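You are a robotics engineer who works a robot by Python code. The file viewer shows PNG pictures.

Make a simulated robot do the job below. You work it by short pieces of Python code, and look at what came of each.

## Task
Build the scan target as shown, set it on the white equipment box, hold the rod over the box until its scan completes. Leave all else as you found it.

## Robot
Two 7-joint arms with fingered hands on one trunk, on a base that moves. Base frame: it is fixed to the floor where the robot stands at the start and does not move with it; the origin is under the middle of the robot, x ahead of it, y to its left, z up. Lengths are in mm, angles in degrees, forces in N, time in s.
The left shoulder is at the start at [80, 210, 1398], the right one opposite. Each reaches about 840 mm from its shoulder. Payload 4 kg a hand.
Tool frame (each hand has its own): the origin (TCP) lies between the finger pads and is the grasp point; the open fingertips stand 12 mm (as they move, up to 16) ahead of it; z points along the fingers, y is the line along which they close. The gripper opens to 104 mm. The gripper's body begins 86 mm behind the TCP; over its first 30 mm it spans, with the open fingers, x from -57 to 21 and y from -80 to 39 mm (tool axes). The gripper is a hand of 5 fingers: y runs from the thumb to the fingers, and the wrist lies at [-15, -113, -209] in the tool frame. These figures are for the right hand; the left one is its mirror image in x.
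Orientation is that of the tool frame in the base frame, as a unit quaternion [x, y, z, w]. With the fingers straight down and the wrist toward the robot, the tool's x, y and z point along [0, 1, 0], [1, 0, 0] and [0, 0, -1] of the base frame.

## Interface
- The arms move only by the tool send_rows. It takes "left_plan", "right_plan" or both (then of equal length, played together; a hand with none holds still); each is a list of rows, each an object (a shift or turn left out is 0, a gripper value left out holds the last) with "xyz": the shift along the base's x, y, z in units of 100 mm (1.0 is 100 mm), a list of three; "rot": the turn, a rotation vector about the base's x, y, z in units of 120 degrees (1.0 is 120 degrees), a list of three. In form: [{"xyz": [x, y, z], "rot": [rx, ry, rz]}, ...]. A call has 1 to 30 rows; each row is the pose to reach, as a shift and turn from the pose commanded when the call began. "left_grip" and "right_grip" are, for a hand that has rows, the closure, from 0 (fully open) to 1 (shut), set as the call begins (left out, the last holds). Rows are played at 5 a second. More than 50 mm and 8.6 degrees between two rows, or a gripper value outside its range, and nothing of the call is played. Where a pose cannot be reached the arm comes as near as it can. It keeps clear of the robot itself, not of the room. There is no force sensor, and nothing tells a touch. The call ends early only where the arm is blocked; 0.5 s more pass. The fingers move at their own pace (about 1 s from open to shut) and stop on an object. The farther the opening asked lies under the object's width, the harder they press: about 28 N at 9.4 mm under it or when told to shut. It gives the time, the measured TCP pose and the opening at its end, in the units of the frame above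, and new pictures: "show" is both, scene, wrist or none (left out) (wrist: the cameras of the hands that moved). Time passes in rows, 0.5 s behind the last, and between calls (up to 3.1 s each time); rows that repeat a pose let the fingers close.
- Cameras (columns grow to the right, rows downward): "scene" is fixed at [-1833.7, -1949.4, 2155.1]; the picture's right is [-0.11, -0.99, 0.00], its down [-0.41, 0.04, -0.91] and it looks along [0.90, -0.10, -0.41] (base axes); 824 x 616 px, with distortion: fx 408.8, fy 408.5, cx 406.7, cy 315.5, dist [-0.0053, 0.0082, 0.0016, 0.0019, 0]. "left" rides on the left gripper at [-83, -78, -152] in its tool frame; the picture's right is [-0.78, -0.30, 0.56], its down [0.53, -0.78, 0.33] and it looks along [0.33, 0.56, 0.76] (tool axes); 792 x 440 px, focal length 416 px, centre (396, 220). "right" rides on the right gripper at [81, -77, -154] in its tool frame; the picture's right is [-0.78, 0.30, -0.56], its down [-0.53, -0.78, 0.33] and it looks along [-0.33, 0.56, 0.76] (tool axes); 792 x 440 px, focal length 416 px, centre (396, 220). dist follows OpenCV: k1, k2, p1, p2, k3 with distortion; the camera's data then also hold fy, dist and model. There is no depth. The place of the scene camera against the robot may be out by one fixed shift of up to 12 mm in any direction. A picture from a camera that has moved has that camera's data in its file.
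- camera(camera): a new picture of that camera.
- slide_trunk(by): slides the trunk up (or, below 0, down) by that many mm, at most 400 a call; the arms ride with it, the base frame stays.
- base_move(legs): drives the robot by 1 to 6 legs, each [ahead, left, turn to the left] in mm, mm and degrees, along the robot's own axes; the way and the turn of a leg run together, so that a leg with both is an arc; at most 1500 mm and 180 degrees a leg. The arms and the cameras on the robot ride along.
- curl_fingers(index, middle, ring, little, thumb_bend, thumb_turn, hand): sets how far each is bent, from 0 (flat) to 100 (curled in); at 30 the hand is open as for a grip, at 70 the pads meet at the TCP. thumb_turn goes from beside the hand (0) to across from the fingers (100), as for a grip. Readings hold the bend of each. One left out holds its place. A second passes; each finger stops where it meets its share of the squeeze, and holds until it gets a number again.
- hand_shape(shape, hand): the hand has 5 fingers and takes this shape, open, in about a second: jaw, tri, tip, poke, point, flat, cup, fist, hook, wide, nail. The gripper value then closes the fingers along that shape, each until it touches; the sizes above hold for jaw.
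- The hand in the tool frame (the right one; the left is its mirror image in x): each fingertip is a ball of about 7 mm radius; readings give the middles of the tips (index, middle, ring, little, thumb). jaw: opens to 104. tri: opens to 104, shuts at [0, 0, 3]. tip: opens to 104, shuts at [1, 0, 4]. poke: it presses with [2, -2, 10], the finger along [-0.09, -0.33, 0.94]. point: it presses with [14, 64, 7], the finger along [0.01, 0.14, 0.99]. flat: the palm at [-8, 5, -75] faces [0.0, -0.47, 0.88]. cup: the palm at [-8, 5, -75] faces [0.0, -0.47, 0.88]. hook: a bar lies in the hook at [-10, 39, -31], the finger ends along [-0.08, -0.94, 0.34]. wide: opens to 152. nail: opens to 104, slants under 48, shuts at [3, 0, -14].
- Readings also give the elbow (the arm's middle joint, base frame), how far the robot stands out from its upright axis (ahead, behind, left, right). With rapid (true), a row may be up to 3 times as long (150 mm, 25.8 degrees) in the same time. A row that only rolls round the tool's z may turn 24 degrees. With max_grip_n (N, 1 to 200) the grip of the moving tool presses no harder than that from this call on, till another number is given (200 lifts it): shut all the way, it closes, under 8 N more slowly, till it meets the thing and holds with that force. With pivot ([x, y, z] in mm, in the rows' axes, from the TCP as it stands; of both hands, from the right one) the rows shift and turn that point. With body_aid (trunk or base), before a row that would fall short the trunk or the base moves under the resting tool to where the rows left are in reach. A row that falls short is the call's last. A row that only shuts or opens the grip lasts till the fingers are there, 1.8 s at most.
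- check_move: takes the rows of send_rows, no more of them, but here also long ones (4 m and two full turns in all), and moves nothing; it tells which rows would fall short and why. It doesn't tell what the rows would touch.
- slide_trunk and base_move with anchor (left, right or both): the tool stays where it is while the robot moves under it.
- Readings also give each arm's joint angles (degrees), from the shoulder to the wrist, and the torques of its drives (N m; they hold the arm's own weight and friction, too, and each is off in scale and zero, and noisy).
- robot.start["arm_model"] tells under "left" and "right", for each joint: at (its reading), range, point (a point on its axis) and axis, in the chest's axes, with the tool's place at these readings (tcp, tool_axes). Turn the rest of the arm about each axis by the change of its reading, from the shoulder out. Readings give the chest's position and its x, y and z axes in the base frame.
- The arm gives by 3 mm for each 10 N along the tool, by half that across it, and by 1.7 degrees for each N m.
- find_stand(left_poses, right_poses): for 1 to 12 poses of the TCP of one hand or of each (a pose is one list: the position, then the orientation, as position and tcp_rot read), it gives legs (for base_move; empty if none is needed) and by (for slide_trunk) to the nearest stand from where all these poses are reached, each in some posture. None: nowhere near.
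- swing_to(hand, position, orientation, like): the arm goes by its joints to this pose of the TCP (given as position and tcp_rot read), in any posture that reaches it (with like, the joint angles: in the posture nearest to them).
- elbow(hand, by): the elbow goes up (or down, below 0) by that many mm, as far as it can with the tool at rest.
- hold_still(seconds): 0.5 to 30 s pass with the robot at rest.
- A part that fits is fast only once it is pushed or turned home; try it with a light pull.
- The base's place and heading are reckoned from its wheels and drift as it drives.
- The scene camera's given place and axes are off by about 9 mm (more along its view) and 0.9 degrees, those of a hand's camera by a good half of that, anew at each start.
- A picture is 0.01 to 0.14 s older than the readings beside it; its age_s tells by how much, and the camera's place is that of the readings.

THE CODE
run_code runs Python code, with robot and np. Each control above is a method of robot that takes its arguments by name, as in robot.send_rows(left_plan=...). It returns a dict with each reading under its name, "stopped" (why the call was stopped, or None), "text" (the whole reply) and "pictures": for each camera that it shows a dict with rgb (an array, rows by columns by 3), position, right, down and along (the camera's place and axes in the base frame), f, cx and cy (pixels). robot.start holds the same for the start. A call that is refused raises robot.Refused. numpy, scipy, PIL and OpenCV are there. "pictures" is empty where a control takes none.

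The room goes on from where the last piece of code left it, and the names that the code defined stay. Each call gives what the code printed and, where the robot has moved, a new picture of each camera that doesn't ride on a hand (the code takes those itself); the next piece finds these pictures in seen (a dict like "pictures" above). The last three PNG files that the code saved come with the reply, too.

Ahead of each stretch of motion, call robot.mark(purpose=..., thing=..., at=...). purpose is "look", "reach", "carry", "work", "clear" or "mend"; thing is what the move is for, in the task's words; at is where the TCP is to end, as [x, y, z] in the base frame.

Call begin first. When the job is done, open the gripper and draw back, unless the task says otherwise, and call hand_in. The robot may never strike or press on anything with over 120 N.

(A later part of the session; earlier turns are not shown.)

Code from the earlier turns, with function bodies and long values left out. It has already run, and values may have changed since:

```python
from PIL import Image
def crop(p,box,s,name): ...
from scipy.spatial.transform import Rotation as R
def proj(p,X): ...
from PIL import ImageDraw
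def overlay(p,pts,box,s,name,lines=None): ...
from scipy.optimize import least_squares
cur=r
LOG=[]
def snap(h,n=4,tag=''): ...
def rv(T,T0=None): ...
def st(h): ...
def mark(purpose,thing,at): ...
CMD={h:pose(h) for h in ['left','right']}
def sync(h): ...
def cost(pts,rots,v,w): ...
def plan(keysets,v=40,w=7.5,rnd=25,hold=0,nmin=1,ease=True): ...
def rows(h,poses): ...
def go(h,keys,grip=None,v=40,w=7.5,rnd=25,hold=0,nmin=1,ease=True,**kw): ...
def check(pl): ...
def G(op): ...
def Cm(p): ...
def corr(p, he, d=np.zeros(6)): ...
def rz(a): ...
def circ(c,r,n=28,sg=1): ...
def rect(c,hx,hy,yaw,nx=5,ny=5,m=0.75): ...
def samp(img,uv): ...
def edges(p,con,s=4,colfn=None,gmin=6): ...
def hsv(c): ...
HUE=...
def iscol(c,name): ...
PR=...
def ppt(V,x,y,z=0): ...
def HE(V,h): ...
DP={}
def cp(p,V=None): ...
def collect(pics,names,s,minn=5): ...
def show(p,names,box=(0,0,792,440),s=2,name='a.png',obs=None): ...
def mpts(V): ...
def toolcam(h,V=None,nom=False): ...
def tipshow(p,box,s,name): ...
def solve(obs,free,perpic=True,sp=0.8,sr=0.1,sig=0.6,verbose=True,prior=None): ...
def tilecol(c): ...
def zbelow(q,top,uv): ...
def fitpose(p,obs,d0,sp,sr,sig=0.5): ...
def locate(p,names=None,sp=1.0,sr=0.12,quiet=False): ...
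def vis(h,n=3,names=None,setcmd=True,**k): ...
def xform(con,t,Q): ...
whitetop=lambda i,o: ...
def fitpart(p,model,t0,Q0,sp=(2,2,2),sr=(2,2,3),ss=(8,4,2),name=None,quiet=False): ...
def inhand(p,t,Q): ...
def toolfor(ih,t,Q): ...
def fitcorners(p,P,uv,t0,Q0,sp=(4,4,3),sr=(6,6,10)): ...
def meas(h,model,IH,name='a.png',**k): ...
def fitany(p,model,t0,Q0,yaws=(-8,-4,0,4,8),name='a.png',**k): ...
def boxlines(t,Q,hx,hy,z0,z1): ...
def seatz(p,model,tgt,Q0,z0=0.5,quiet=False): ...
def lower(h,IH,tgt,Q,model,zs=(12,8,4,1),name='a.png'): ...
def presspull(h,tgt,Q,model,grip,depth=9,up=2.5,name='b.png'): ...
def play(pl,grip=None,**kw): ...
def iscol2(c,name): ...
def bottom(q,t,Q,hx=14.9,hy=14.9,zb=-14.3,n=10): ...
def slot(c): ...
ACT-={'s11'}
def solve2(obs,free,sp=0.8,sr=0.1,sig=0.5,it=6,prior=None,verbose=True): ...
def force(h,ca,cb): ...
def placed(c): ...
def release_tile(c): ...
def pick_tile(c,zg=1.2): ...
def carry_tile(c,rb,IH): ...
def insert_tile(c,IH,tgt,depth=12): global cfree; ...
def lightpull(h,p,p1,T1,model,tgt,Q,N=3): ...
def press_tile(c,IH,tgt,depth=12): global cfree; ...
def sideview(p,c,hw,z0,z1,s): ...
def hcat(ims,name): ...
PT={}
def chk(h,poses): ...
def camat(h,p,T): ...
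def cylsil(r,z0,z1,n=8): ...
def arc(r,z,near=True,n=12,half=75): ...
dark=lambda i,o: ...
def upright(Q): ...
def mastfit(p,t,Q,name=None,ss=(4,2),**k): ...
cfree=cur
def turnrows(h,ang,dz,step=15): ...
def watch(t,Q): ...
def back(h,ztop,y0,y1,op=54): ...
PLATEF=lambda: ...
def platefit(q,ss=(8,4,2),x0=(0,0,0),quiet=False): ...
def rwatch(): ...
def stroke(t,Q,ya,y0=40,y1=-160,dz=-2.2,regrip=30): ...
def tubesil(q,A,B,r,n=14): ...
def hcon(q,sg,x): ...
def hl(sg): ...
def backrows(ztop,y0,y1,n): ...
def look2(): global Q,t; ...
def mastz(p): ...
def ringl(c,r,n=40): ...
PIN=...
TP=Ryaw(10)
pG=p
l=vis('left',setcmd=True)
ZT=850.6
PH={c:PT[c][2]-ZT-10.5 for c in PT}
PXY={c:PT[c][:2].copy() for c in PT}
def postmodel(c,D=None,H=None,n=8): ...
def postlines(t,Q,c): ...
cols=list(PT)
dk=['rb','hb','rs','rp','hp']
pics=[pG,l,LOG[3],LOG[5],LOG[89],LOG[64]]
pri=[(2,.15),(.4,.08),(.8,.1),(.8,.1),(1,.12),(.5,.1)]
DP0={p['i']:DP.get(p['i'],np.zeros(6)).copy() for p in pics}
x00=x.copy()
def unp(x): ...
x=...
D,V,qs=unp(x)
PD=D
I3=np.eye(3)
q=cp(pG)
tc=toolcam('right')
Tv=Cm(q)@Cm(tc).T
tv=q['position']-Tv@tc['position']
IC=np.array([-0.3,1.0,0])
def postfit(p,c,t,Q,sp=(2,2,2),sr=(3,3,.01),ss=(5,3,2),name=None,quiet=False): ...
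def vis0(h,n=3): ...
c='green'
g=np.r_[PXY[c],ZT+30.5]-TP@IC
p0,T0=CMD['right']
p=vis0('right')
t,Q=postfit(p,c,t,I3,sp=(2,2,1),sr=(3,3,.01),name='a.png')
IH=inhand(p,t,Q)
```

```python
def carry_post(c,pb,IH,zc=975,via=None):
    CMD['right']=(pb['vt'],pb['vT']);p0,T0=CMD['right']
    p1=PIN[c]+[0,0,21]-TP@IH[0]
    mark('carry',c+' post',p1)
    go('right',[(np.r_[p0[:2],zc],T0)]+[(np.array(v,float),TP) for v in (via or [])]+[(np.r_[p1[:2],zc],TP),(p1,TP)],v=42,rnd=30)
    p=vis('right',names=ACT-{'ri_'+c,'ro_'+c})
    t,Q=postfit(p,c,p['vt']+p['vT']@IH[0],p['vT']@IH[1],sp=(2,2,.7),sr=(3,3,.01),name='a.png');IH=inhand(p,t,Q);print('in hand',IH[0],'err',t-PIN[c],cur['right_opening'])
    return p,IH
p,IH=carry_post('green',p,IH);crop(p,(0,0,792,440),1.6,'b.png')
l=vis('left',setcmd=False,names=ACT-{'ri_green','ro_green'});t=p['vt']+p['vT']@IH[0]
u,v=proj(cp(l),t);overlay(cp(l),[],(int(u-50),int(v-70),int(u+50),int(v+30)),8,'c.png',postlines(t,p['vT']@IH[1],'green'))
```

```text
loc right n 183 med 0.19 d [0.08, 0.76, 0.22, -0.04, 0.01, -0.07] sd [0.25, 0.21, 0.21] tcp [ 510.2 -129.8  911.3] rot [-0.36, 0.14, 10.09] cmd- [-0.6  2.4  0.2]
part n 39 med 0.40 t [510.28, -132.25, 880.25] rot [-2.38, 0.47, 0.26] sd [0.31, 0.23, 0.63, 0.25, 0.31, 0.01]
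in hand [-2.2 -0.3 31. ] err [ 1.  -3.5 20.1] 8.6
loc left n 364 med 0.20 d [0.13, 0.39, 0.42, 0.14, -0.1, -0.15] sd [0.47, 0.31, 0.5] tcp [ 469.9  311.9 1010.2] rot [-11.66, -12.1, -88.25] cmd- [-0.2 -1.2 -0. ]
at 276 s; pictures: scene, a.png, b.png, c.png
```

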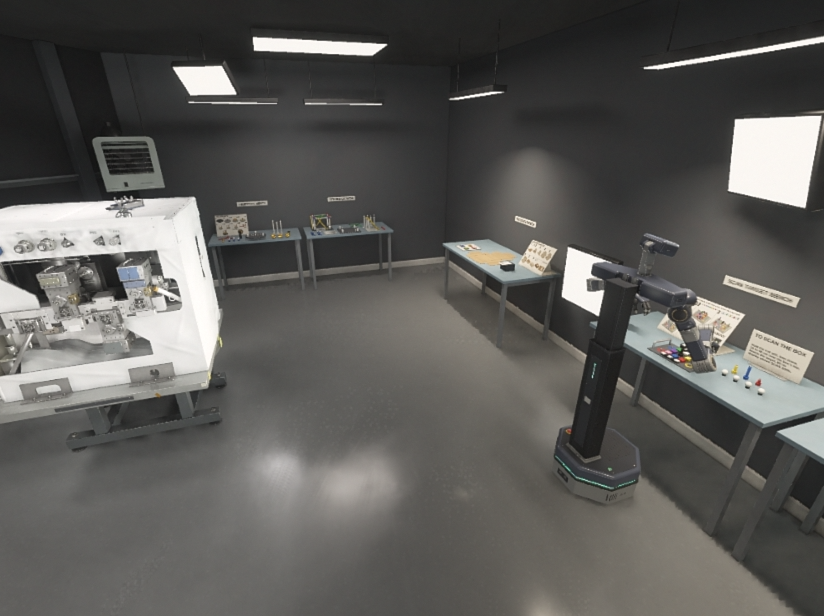

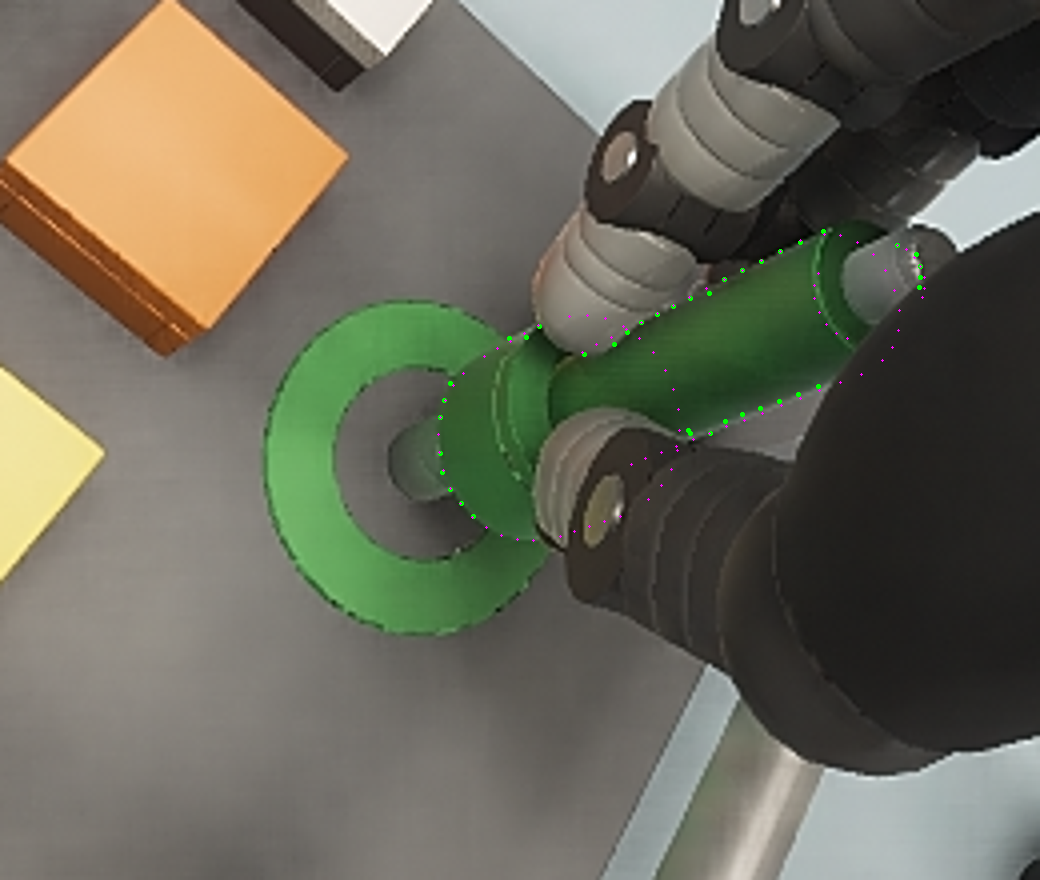

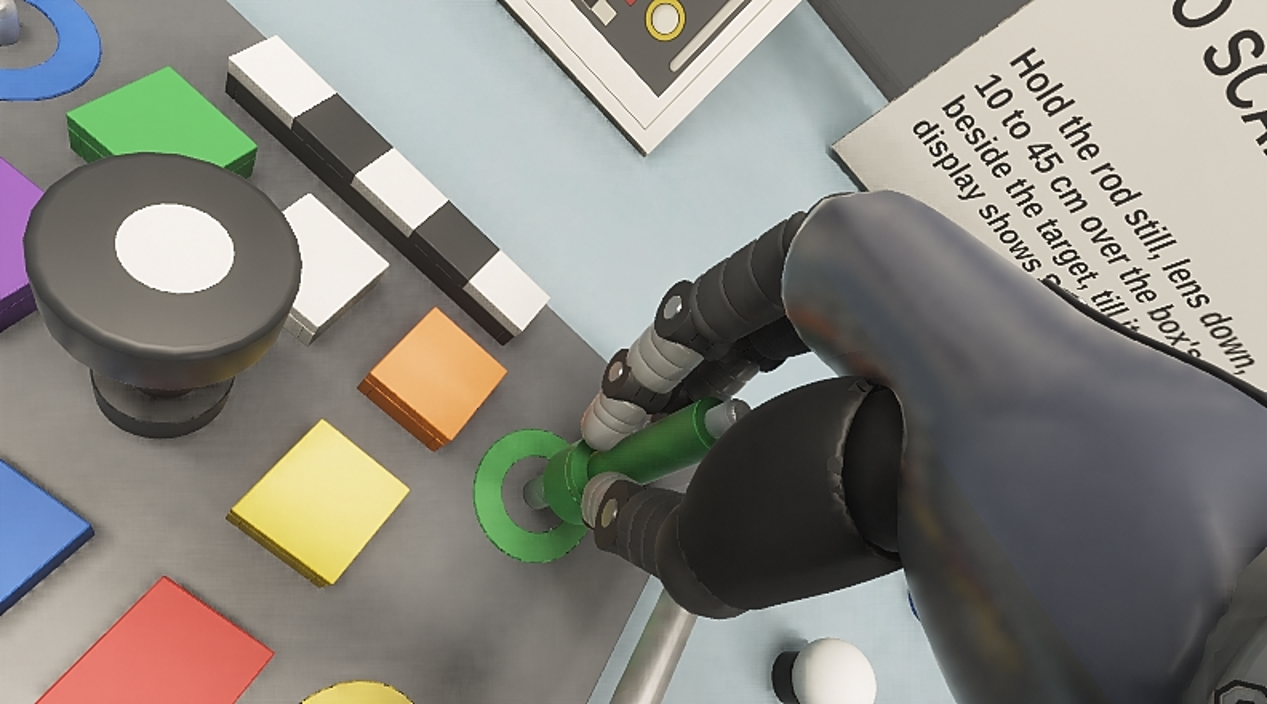

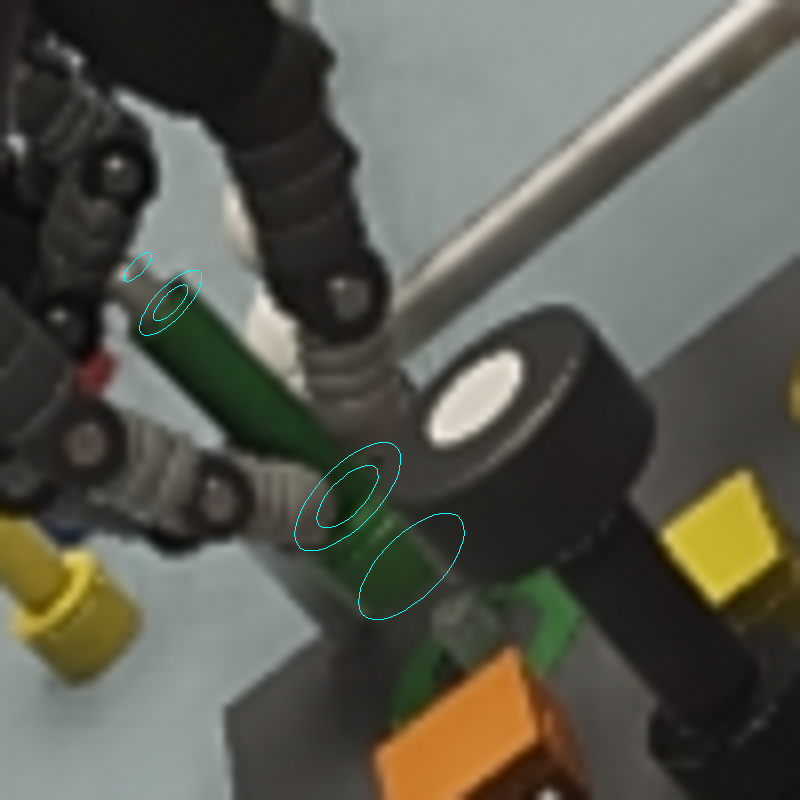

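```python
def fitmulti(ps,model,t0,Q0,sp=(2,2,2),sr=(2,2,3),ss=(8,4,2),name=None,quiet=False,wts=None,box=(130,110,4)):
    qs=[cp(p) for p in ps];x=np.zeros(6);t0=np.array(t0,float);wts=wts or [1]*len(ps)
    def ps_(x): return t0+x[:3],R.from_rotvec(np.radians(x[3:])).as_matrix()@Q0
    for s in ss:
        t,Q=ps_(x);O=[]
        for q in qs:
            Ps=[];Es=[];sc=min(1,200/np.linalg.norm(q['position']-t))
            for con,fn in model:
                if callable(con): con=con(q,t,Q)
                e=edges(q,xform(con,t,Q),max(1.5,s*sc),fn);Ps.append(con[0][e[:,0].astype(int)]);Es.append(e)
            O.append((np.concatenate(Ps),np.concatenate(Es)))
        sig=max(0.4,s/4)
        def f(x,raw=False):
            t,Q=ps_(x);zs=[((proj(q,P@Q.T+t)-E[:,1:3])*E[:,3:5]).sum(1) for q,(P,E) in zip(qs,O)]
            if raw: return zs
            return np.concatenate([w*np.sign(z)*np.sqrt(np.log1p((z/sig)**2)) for z,w in zip(zs,wts)]+[x/np.r_[sp,sr]])
        so=least_squares(f,x);x=so.x
    t,Q=ps_(x);sd=np.sqrt(np.diag(np.linalg.pinv(so.jac.T@so.jac)));zs=f(x,True)
    score=sum(w*np.exp(-(z/0.6)**2).sum() for z,w in zip(zs,wts))
    if not quiet: print('fit n',[len(z) for z in zs],'score %.1f'%score,'t',t.round(2).tolist(),'tilt',np.degrees(Q[:2,2]).round(2).tolist(),'sd',sd[:5].round(2).tolist())
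    if name:
        ims=[]
        for q,(P,E) in zip(qs,O):
            k=max(1,np.linalg.norm(q['position']-t)/220);u,v=proj(q,t+Q@[0,0,20]);bx=(int(u-100/k),int(v-100/k),int(u+100/k),int(v+100/k));S_=800/(bx[2]-bx[0]);im=overlay(q,[],bx,S_,name);d=ImageDraw.Draw(im)
            for u,v in (E[:,1:3]+0.5-bx[:2])*S_: d.ellipse([u-2,v-2,u+2,v+2],fill=(0,255,255))
            for con,fn in model:
                if callable(con): con=con(q,t,Q)
                for u,v in (proj(q,xform(con,t,Q)[0])+0.5-bx[:2])*S_: d.ellipse([u-1,v-1,u+1,v+1],fill=(255,0,255))
            ims.append(im)
        W_=Image.new('RGB',(800*len(ims),800))
        for k,im in enumerate(ims): W_.paste(im,(800*k,0))
        W_.save(name)
    return t,Q,score
def ish(c_,name):
    h,s,v=hsv(c_);h0,dh,s0=HUE[name];return abs((h-h0+180)%360-180)<dh+8 and s>s0*0.9 and v>0.07
def postmodel(c,D=None,H=None,n=8):
    D=D or PD;H=PH[c] if H is None else H
    out=lambda a,b:ish(a,c) and not ish(b,c)
    out2=lambda a,b:ish(a,c) and (not ish(b,c) or b.max()>a.max()+10)
    inn=lambda a,b:ish(b,c) and not ish(a,c)
    return [(cylsil(D['rb'],2,D['hb']-2,5),out2),(arc(D['rb']-0.3,0.3,True,14,70),out2),(arc(D['rb']-0.3,D['hb']-0.3,False,10,80),out),
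            (cylsil(D['rs'],D['hb']+3,H-2,14),out),(arc(D['rs']-0.3,H-0.3,False,10,80),out),(arc(D['rp'],H,True,9,70),inn),
            (arc(D['rp']-0.8,H+D['hp']-0.5,False,7,60),lambda a,b:not ish(a,c) and not ish(b,c))]
def postbest(ps,c,t,Q,name='a.png',span=(-4,0,4),spz=.7):
    res=[];piv=t+Q@[0,0,27]
    for a in span:
        for b in span:
            Q1=R.from_rotvec(np.radians([a,b,0])).as_matrix()@Q
            res.append(fitmulti(ps,postmodel(c),piv-Q1@[0,0,27],Q1,sp=(2,2,spz),sr=(3,3,.01),ss=(5,3,2),quiet=True))
    res.sort(key=lambda r:-r[2]);print([(round(r[2]),np.degrees(r[1][:2,2]).round(1).tolist()) for r in res[:5]])
    return fitmulti(ps,postmodel(c),res[0][0],res[0][1],sp=(2,2,spz),sr=(3,3,.01),ss=(3,2),name=name)[:2]
t,Q=postbest([p,l],'green',p['vt']+p['vT']@IH[0],I3);print(inhand(p,t,Q)[0],t-PIN['green'])
t1,Q1=postbest([p],'green',p['vt']+p['vT']@IH[0],I3,name=None);print(inhand(p,t1,Q1)[0],t1-PIN['green']);print(cur['right_fingertips'])
```

```text
[(69, [3.7, 0.6]), (69, [3.6, 0.5]), (69, [3.8, 0.6]), (62, [3.4, 0.5]), (51, [2.1, 1.5])]
fit n [48, 60] score 67.9 t [509.43, -131.73, 881.17] tilt [3.84, 0.56] sd [0.19, 0.13, 0.16, 0.16, 0.22]
[-1.5 -1.  30.1] [ 0.1 -2.9 21. ]
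[(28, [3.9, 0.5]), (28, [4.6, -0.1]), (27, [3.8, 0.4]), (27, [3.9, 0.4]), (21, [-1.2, 3.2])]
fit n [50] score 28.0 t [509.83, -131.93, 880.4] tilt [3.95, 0.43] sd [0.28, 0.2, 0.56, 0.2, 0.31]
[-1.8 -0.6 30.9] [ 0.6 -3.1 20.3]
[[9.5, 8.9, 3.1], [-9.6, 9.8, 3.8], [-24.8, -4.0, -66.0], [-36.7, -4.8, -70.9], [-0.9, -11.0, 2.3]]
at 276 s; pictures: a.png
```

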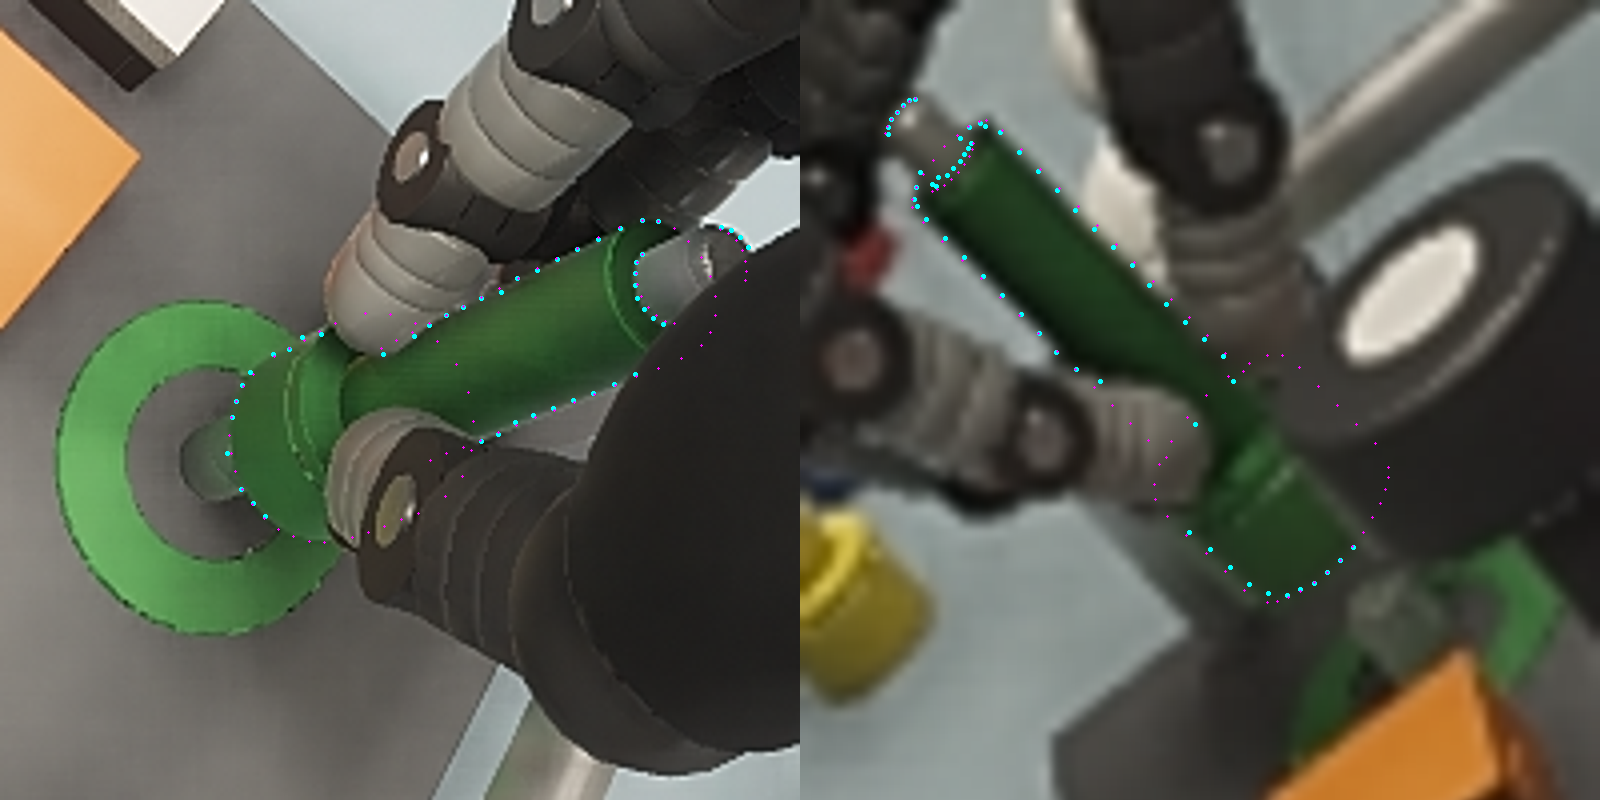

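```python
def press_post(c,IH,Q,depth=12):
    global cfree
    cfree=cur
    p1,T1=toolfor(IH,PIN[c],upright(Q));print('turn',rv(T1,CMD['right'][1]))
    assert np.linalg.norm(rv(T1,CMD['right'][1]))<8.5
    mark('work',c+' post',p1)
    play({'right':[(p1+[0,0,z],T1) for z in (17,14,11,8,4,0,-4,-8,-depth)]})
    return p1,T1
def post_state(c,name='a.png',z0=0.5,useleft=True):
    ex={'ri_'+c,'ro_'+c}
    p=vis('right',setcmd=False,quiet=True,names=ACT-ex);ps=[p]
    if useleft: ps.append(vis('left',setcmd=False,quiet=True,names=ACT-ex))
    t,Q,s=fitmulti(ps,postmodel(c),PIN[c]+[0,0,z0],I3,sp=(.3,.3,4),sr=(1,1,.01),ss=(6,3,2),name=name)
    print('  post-pin',(t-PIN[c]).round(2).tolist(),'tcp',(p['vt']-PIN[c]).round(1).tolist(),'force',force('right',cfree,cur),'open',cur['right_opening'])
    return p,t,Q
IH=inhand(p,t,Q);p1,T1=press_post('green',IH,Q)
p,t,Q=post_state('green')
```

```text
turn [ 0.6 -3.8  0. ]
fit n [46, 42] score 52.9 t [508.88, -128.39, 859.96] tilt [0.04, 0.1] sd [0.15, 0.12, 0.19, 0.15, 0.18]
  post-pin [-0.4, 0.4, -0.16] tcp [-1.5, 1.8, 27.4] force [ 3.6 -2.2 13.7] open 8.8
at 278 s; pictures: scene, a.png
```

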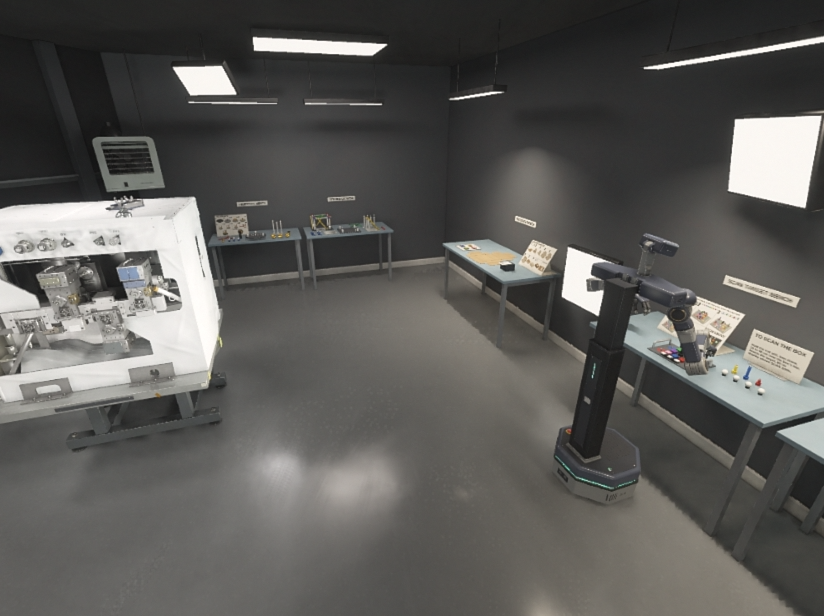

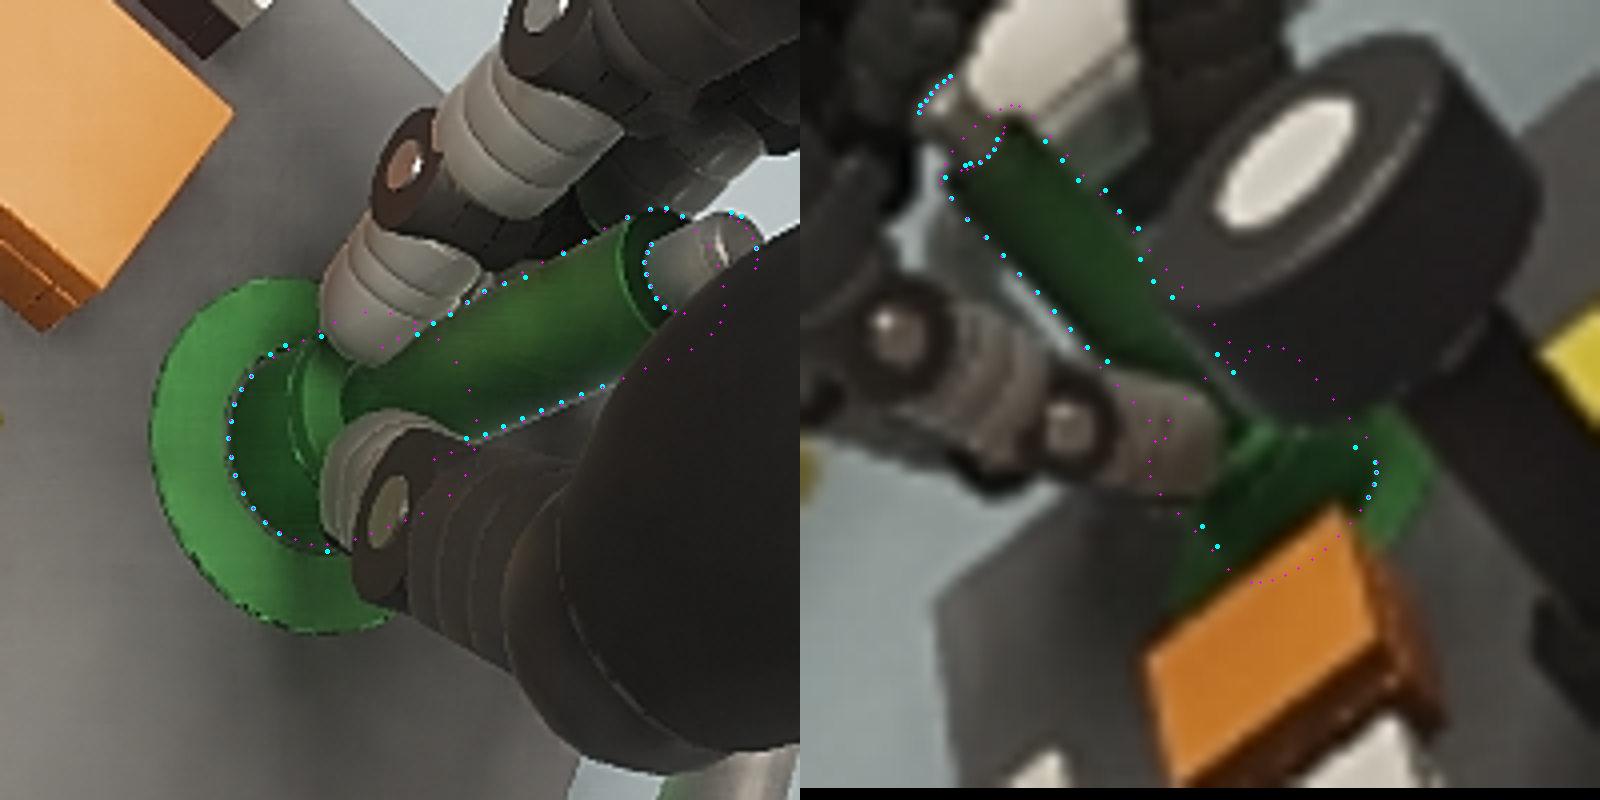

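```python
def pull(p,T1,p1,n=2.5,ds=(-4,-1,2,5,8)):
    z=p['vt'][2]
    play({'right':[(np.r_[p1[:2],z+d],T1) for d in ds]},{'right':1.0},max_grip_n=n)
pull(p,T1,p1)
p,t,Q=post_state('green');print(inhand(p,t,Q)[0],cur['right_fingertips'])
```

```text
fit n [52, 54] score 60.2 t [509.02, -128.53, 859.46] tilt [0.36, -0.09] sd [0.14, 0.12, 0.2, 0.14, 0.15]
  post-pin [-0.26, 0.26, -0.66] tcp [-1.0, 2.0, 36.9] force [ 1.3 -1.9 -1. ] open 7.3
[-1.5 -2.2 37.5] [[7.6, 10.0, 4.1], [-8.8, 10.6, 5.0], [-25.1, -5.9, -60.6], [-37.8, -6.9, -67.2], [-0.1, -12.0, 2.8]]
at 279 s; pictures: scene, a.png
```

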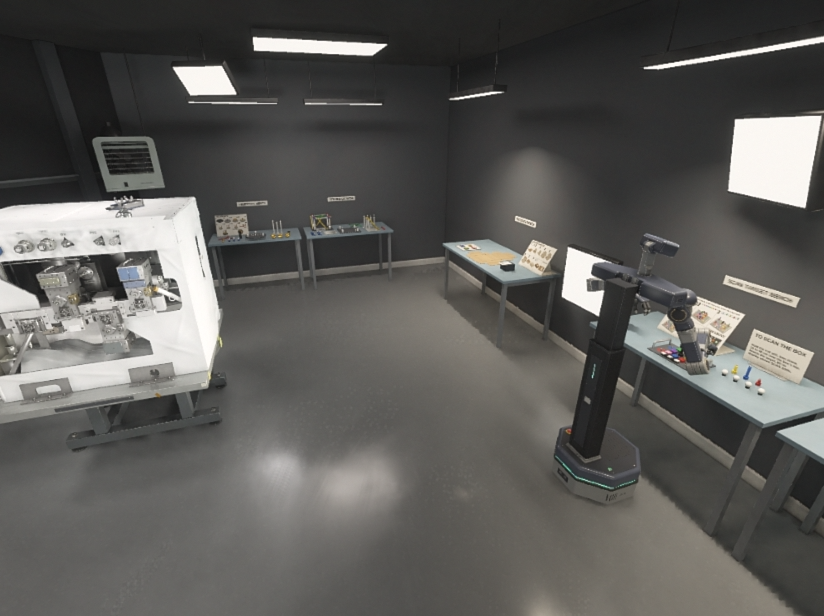

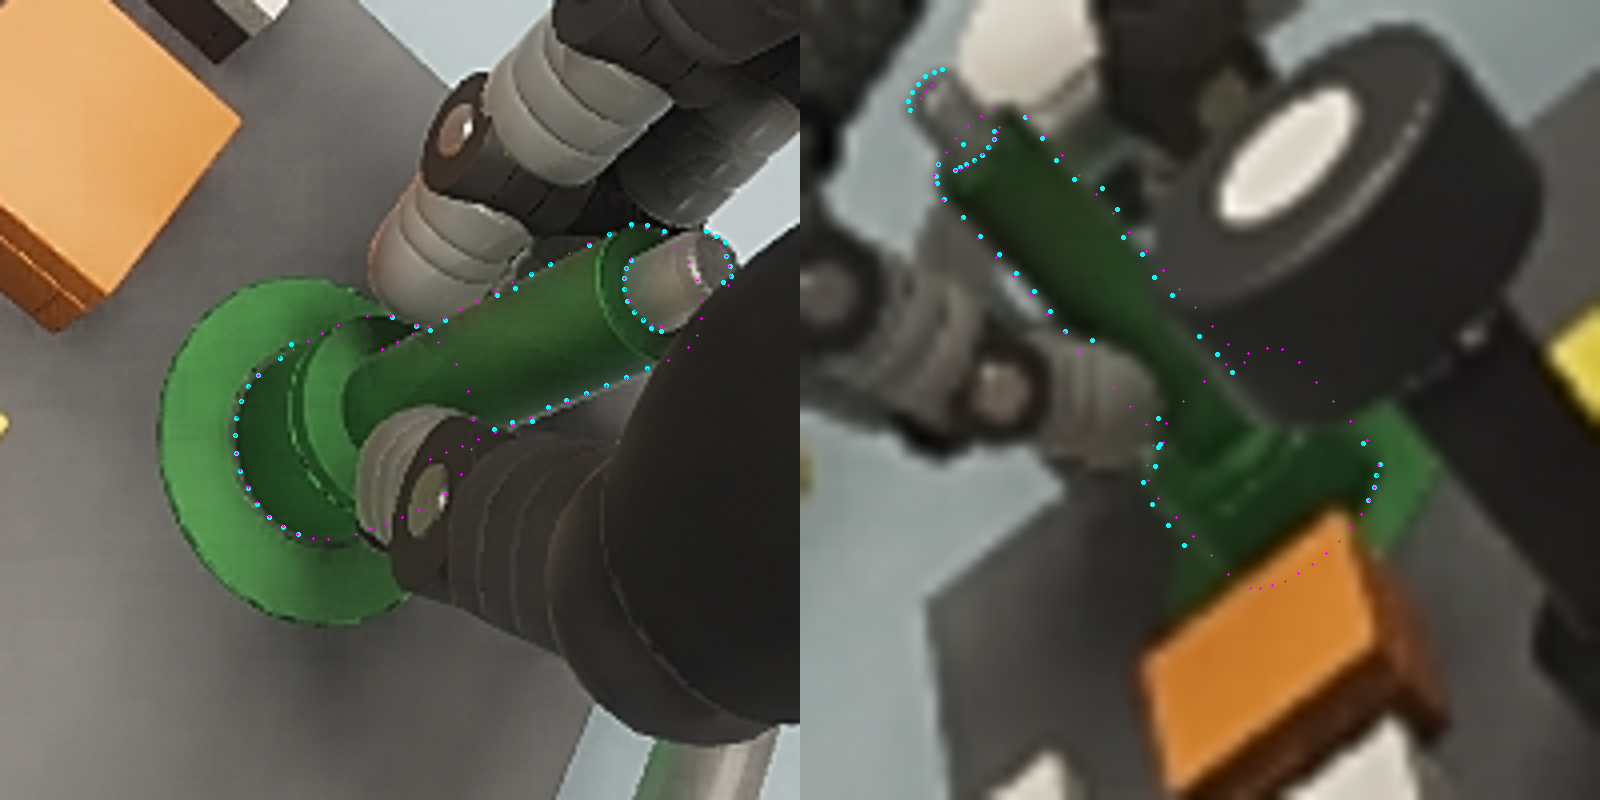

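```python
ACT.discard('ri_green');POSTS=['green']
IC=np.array([-0.3,0.6,0])
def reach_post(c,last):
    p0,T0=CMD['right'];g=np.r_[PXY[c],ZT+30.5]-TP@IC
    mark('clear',last+' post',np.r_[p0[:2],975])
    play({'right':[(p0+[0,0,-1],T0)]},{'right':G(32)},max_grip_n=200)
    mark('reach',c+' post',g)
    go('right',[(np.r_[p0[:2],985],T0),(np.r_[g[:2],985],TP),(g,TP)],v=42,rnd=24)
def grip_post(c):
    p=vis0('right')
    t,Q=postbest([p],c,np.r_[PXY[c],ZT],I3,span=(0,),spz=1.0,name=None)
    t,Q,_=fitmulti([p],postmodel(c),t,I3,sp=(2,2,.7),sr=(.2,.2,.01),ss=(3,2),name='b.png')
    e=inhand(p,t,Q)[0]-(IC+[0,0,30.3]);print('off',e)
    assert np.linalg.norm(e)<6 and np.linalg.norm(t[:2]-PXY[c])<5
    CMD['right']=(p['vt'],p['vT']);g=p['vt']+p['vT']@e
    if np.linalg.norm(e[:2])>1.2: play({'right':[(g,TP)]})
    play({'right':[(g,TP)]},{'right':G(4)})
    p=vis0('right');t,Q=postbest([p],c,t,I3,span=(-3,0,3),name='b.png');IH=inhand(p,t,Q);print('picked',IH[0],cur['right_opening'])
    assert cur['right_opening']>6
    return p,IH
reach_post('red','green');pb,IH=grip_post('red')
```

```text
[(41, [0.2, -0.4])]
fit n [58] score 41.8 t [597.02, -393.4, 849.51] tilt [0.26, -0.48] sd [0.27, 0.18, 0.58, 0.28, 0.3]
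fit n [57] score 40.2 t [596.91, -393.39, 849.83] tilt [0.05, -0.14] sd [0.22, 0.15, 0.42, 0.16, 0.16]
off [ 0.8 -0.9  0.7]
[(37, [6.8, -1.1]), (37, [6.8, -1.1]), (37, [6.9, -1.1]), (37, [6.8, -1.1]), (26, [1.4, 0.9])]
fit n [61] score 37.9 t [594.8, -391.99, 850.84] tilt [6.59, -0.98] sd [0.25, 0.18, 0.58, 0.31, 0.36]
picked [ 1.4 -0.3 29.3] 8.8
at 285 s; pictures: scene, b.png
```

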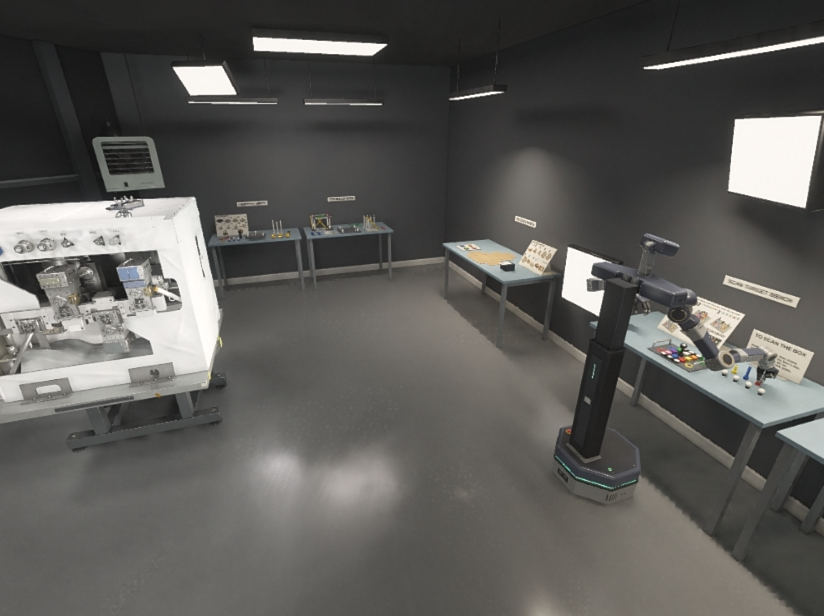

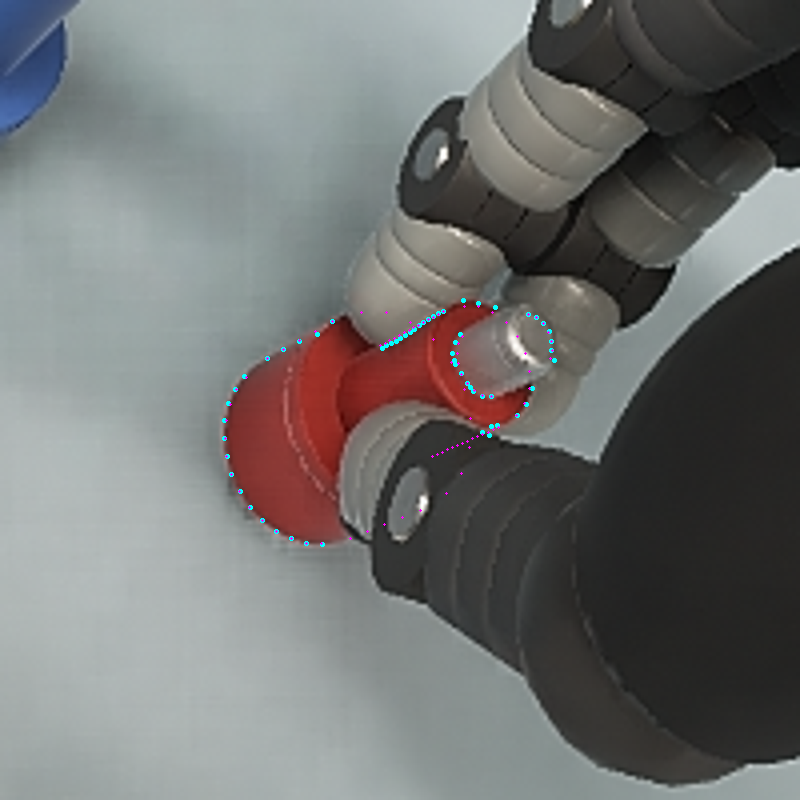

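```python
def carry_post(c,pb,IH,zc=990):
    CMD['right']=(pb['vt'],pb['vT']);p0,T0=CMD['right']
    p1,T1=toolfor(IH,PIN[c]+[0,0,21],upright(TP@IH[1]))
    mark('carry',c+' post',p1)
    go('right',[(np.r_[p0[:2],zc],T0),(np.r_[p1[:2],zc],T1),(p1,T1)],v=42,rnd=30)
    ex={'ri_'+c,'ro_'+c}
    p=vis('right',names=ACT-ex);l=vis('left',setcmd=False,quiet=True,names=ACT-ex)
    t,Q=postbest([p,l],c,p['vt']+p['vT']@IH[0],p['vT']@IH[1],span=(-3,0,3));IH=inhand(p,t,Q);print('in hand',IH[0],'err',t-PIN[c],cur['right_opening'])
    return p,IH,Q
p,IH,Q=carry_post('red',pb,IH)
```

```text
loc right n 87 med 0.12 d [0.63, 0.15, 0.49, -0.08, -0.07, -0.17] sd [0.25, 0.29, 0.33] tcp [420.7  70.7 909.4] rot [-1.71, -6.2, 9.76] cmd- [ 0.  -2.   0.9]
[(55, [-1.2, -0.7]), (55, [-1.2, -0.7]), (54, [-1.2, -0.6]), (53, [-1.2, -0.7]), (51, [0.2, -1.4])]
fit n [58, 33] score 54.3 t [424.19, 72.19, 879.56] tilt [-1.2, -0.7] sd [0.14, 0.12, 0.16, 0.27, 0.27]
in hand [ 2.   0.5 30. ] err [ 0.6  2.8 19.4] 8.8
at 289 s; pictures: scene, a.png
```

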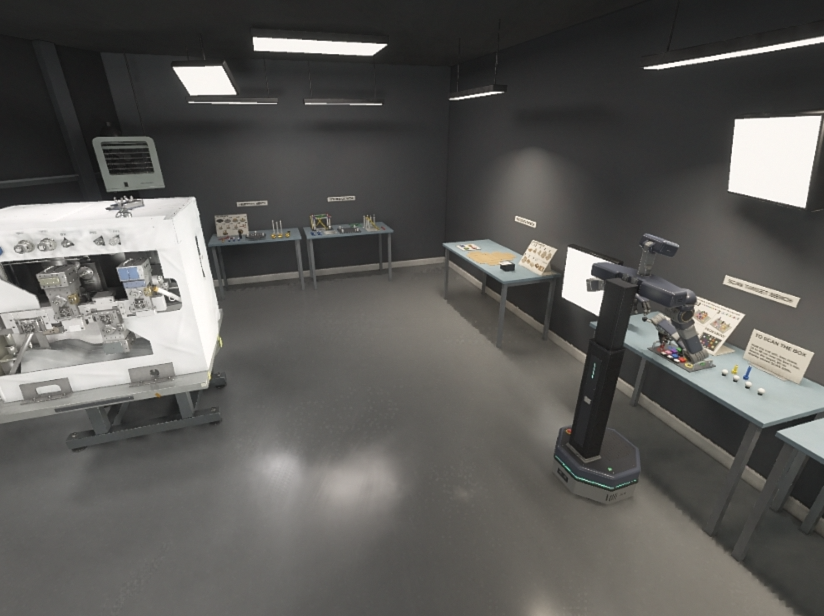

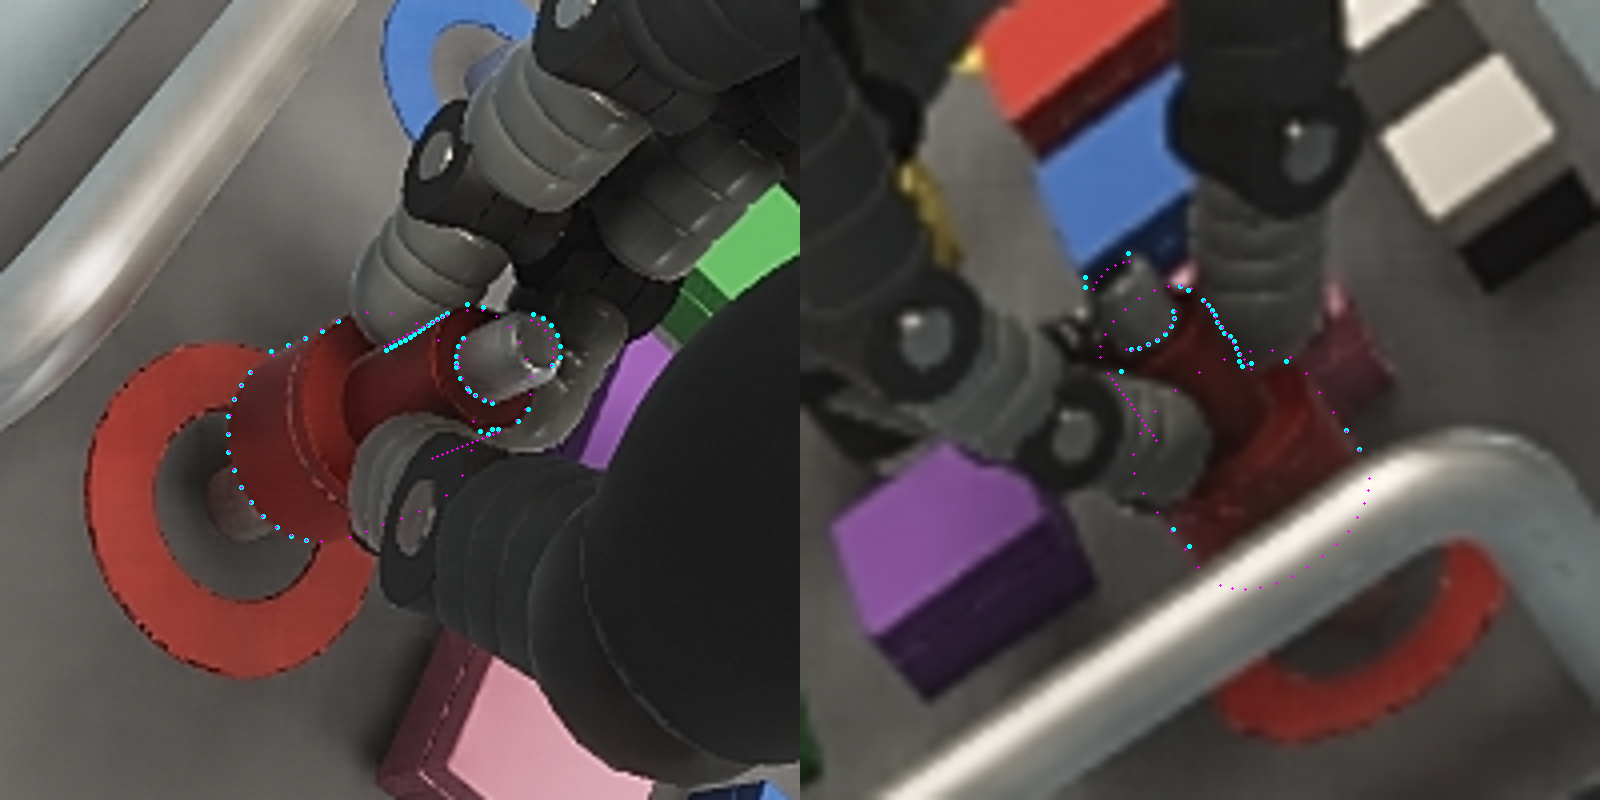

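```python
CMD['right']=locate(p,ACT)
def seat_post(c,IH,Q):
    p1,T1=press_post(c,IH,Q)
    p,t,Q=post_state(c,'a.png')
    if t[2]-PIN[c][2]>0.8: raise RuntimeError('not home')
    pull(p,T1,p1,ds=(-4,-1,2,4,6) if c=='red' else (-4,-1,2,5,8))
    p,t,Q=post_state(c,'b.png')
    if t[2]-PIN[c][2]>0.8: raise RuntimeError('came free')
    ACT.discard('ri_'+c);POSTS.append(c)
seat_post('red',IH,p['vT']@IH[1])
```

```text
loc right n 117 med 0.16 d [0.76, 0.16, 0.48, -0.08, -0.06, -0.19] sd [0.23, 0.25, 0.3] tcp [420.8  70.7 909.4] rot [-1.71, -6.19, 9.74] cmd- [-0.1  0.   0. ]
turn [-0.7  1.2  0. ]
fit n [49, 45] score 52.6 t [423.48, 69.51, 859.17] tilt [-0.2, -0.32] sd [0.14, 0.14, 0.17, 0.27, 0.31]
  post-pin [-0.09, 0.12, -0.95] tcp [-2.5, -0.9, 27.2] force [-1.6 -2.1 14.7] open 9.7
fit n [48, 40] score 62.2 t [423.4, 69.61, 859.43] tilt [-0.05, -0.17] sd [0.12, 0.12, 0.15, 0.23, 0.26]
  post-pin [-0.17, 0.23, -0.7] tcp [-2.6, -2.0, 34.7] force [ 1.2  1.2 -2.9] open 10.5
at 293 s; pictures: scene, a.png, b.png
```

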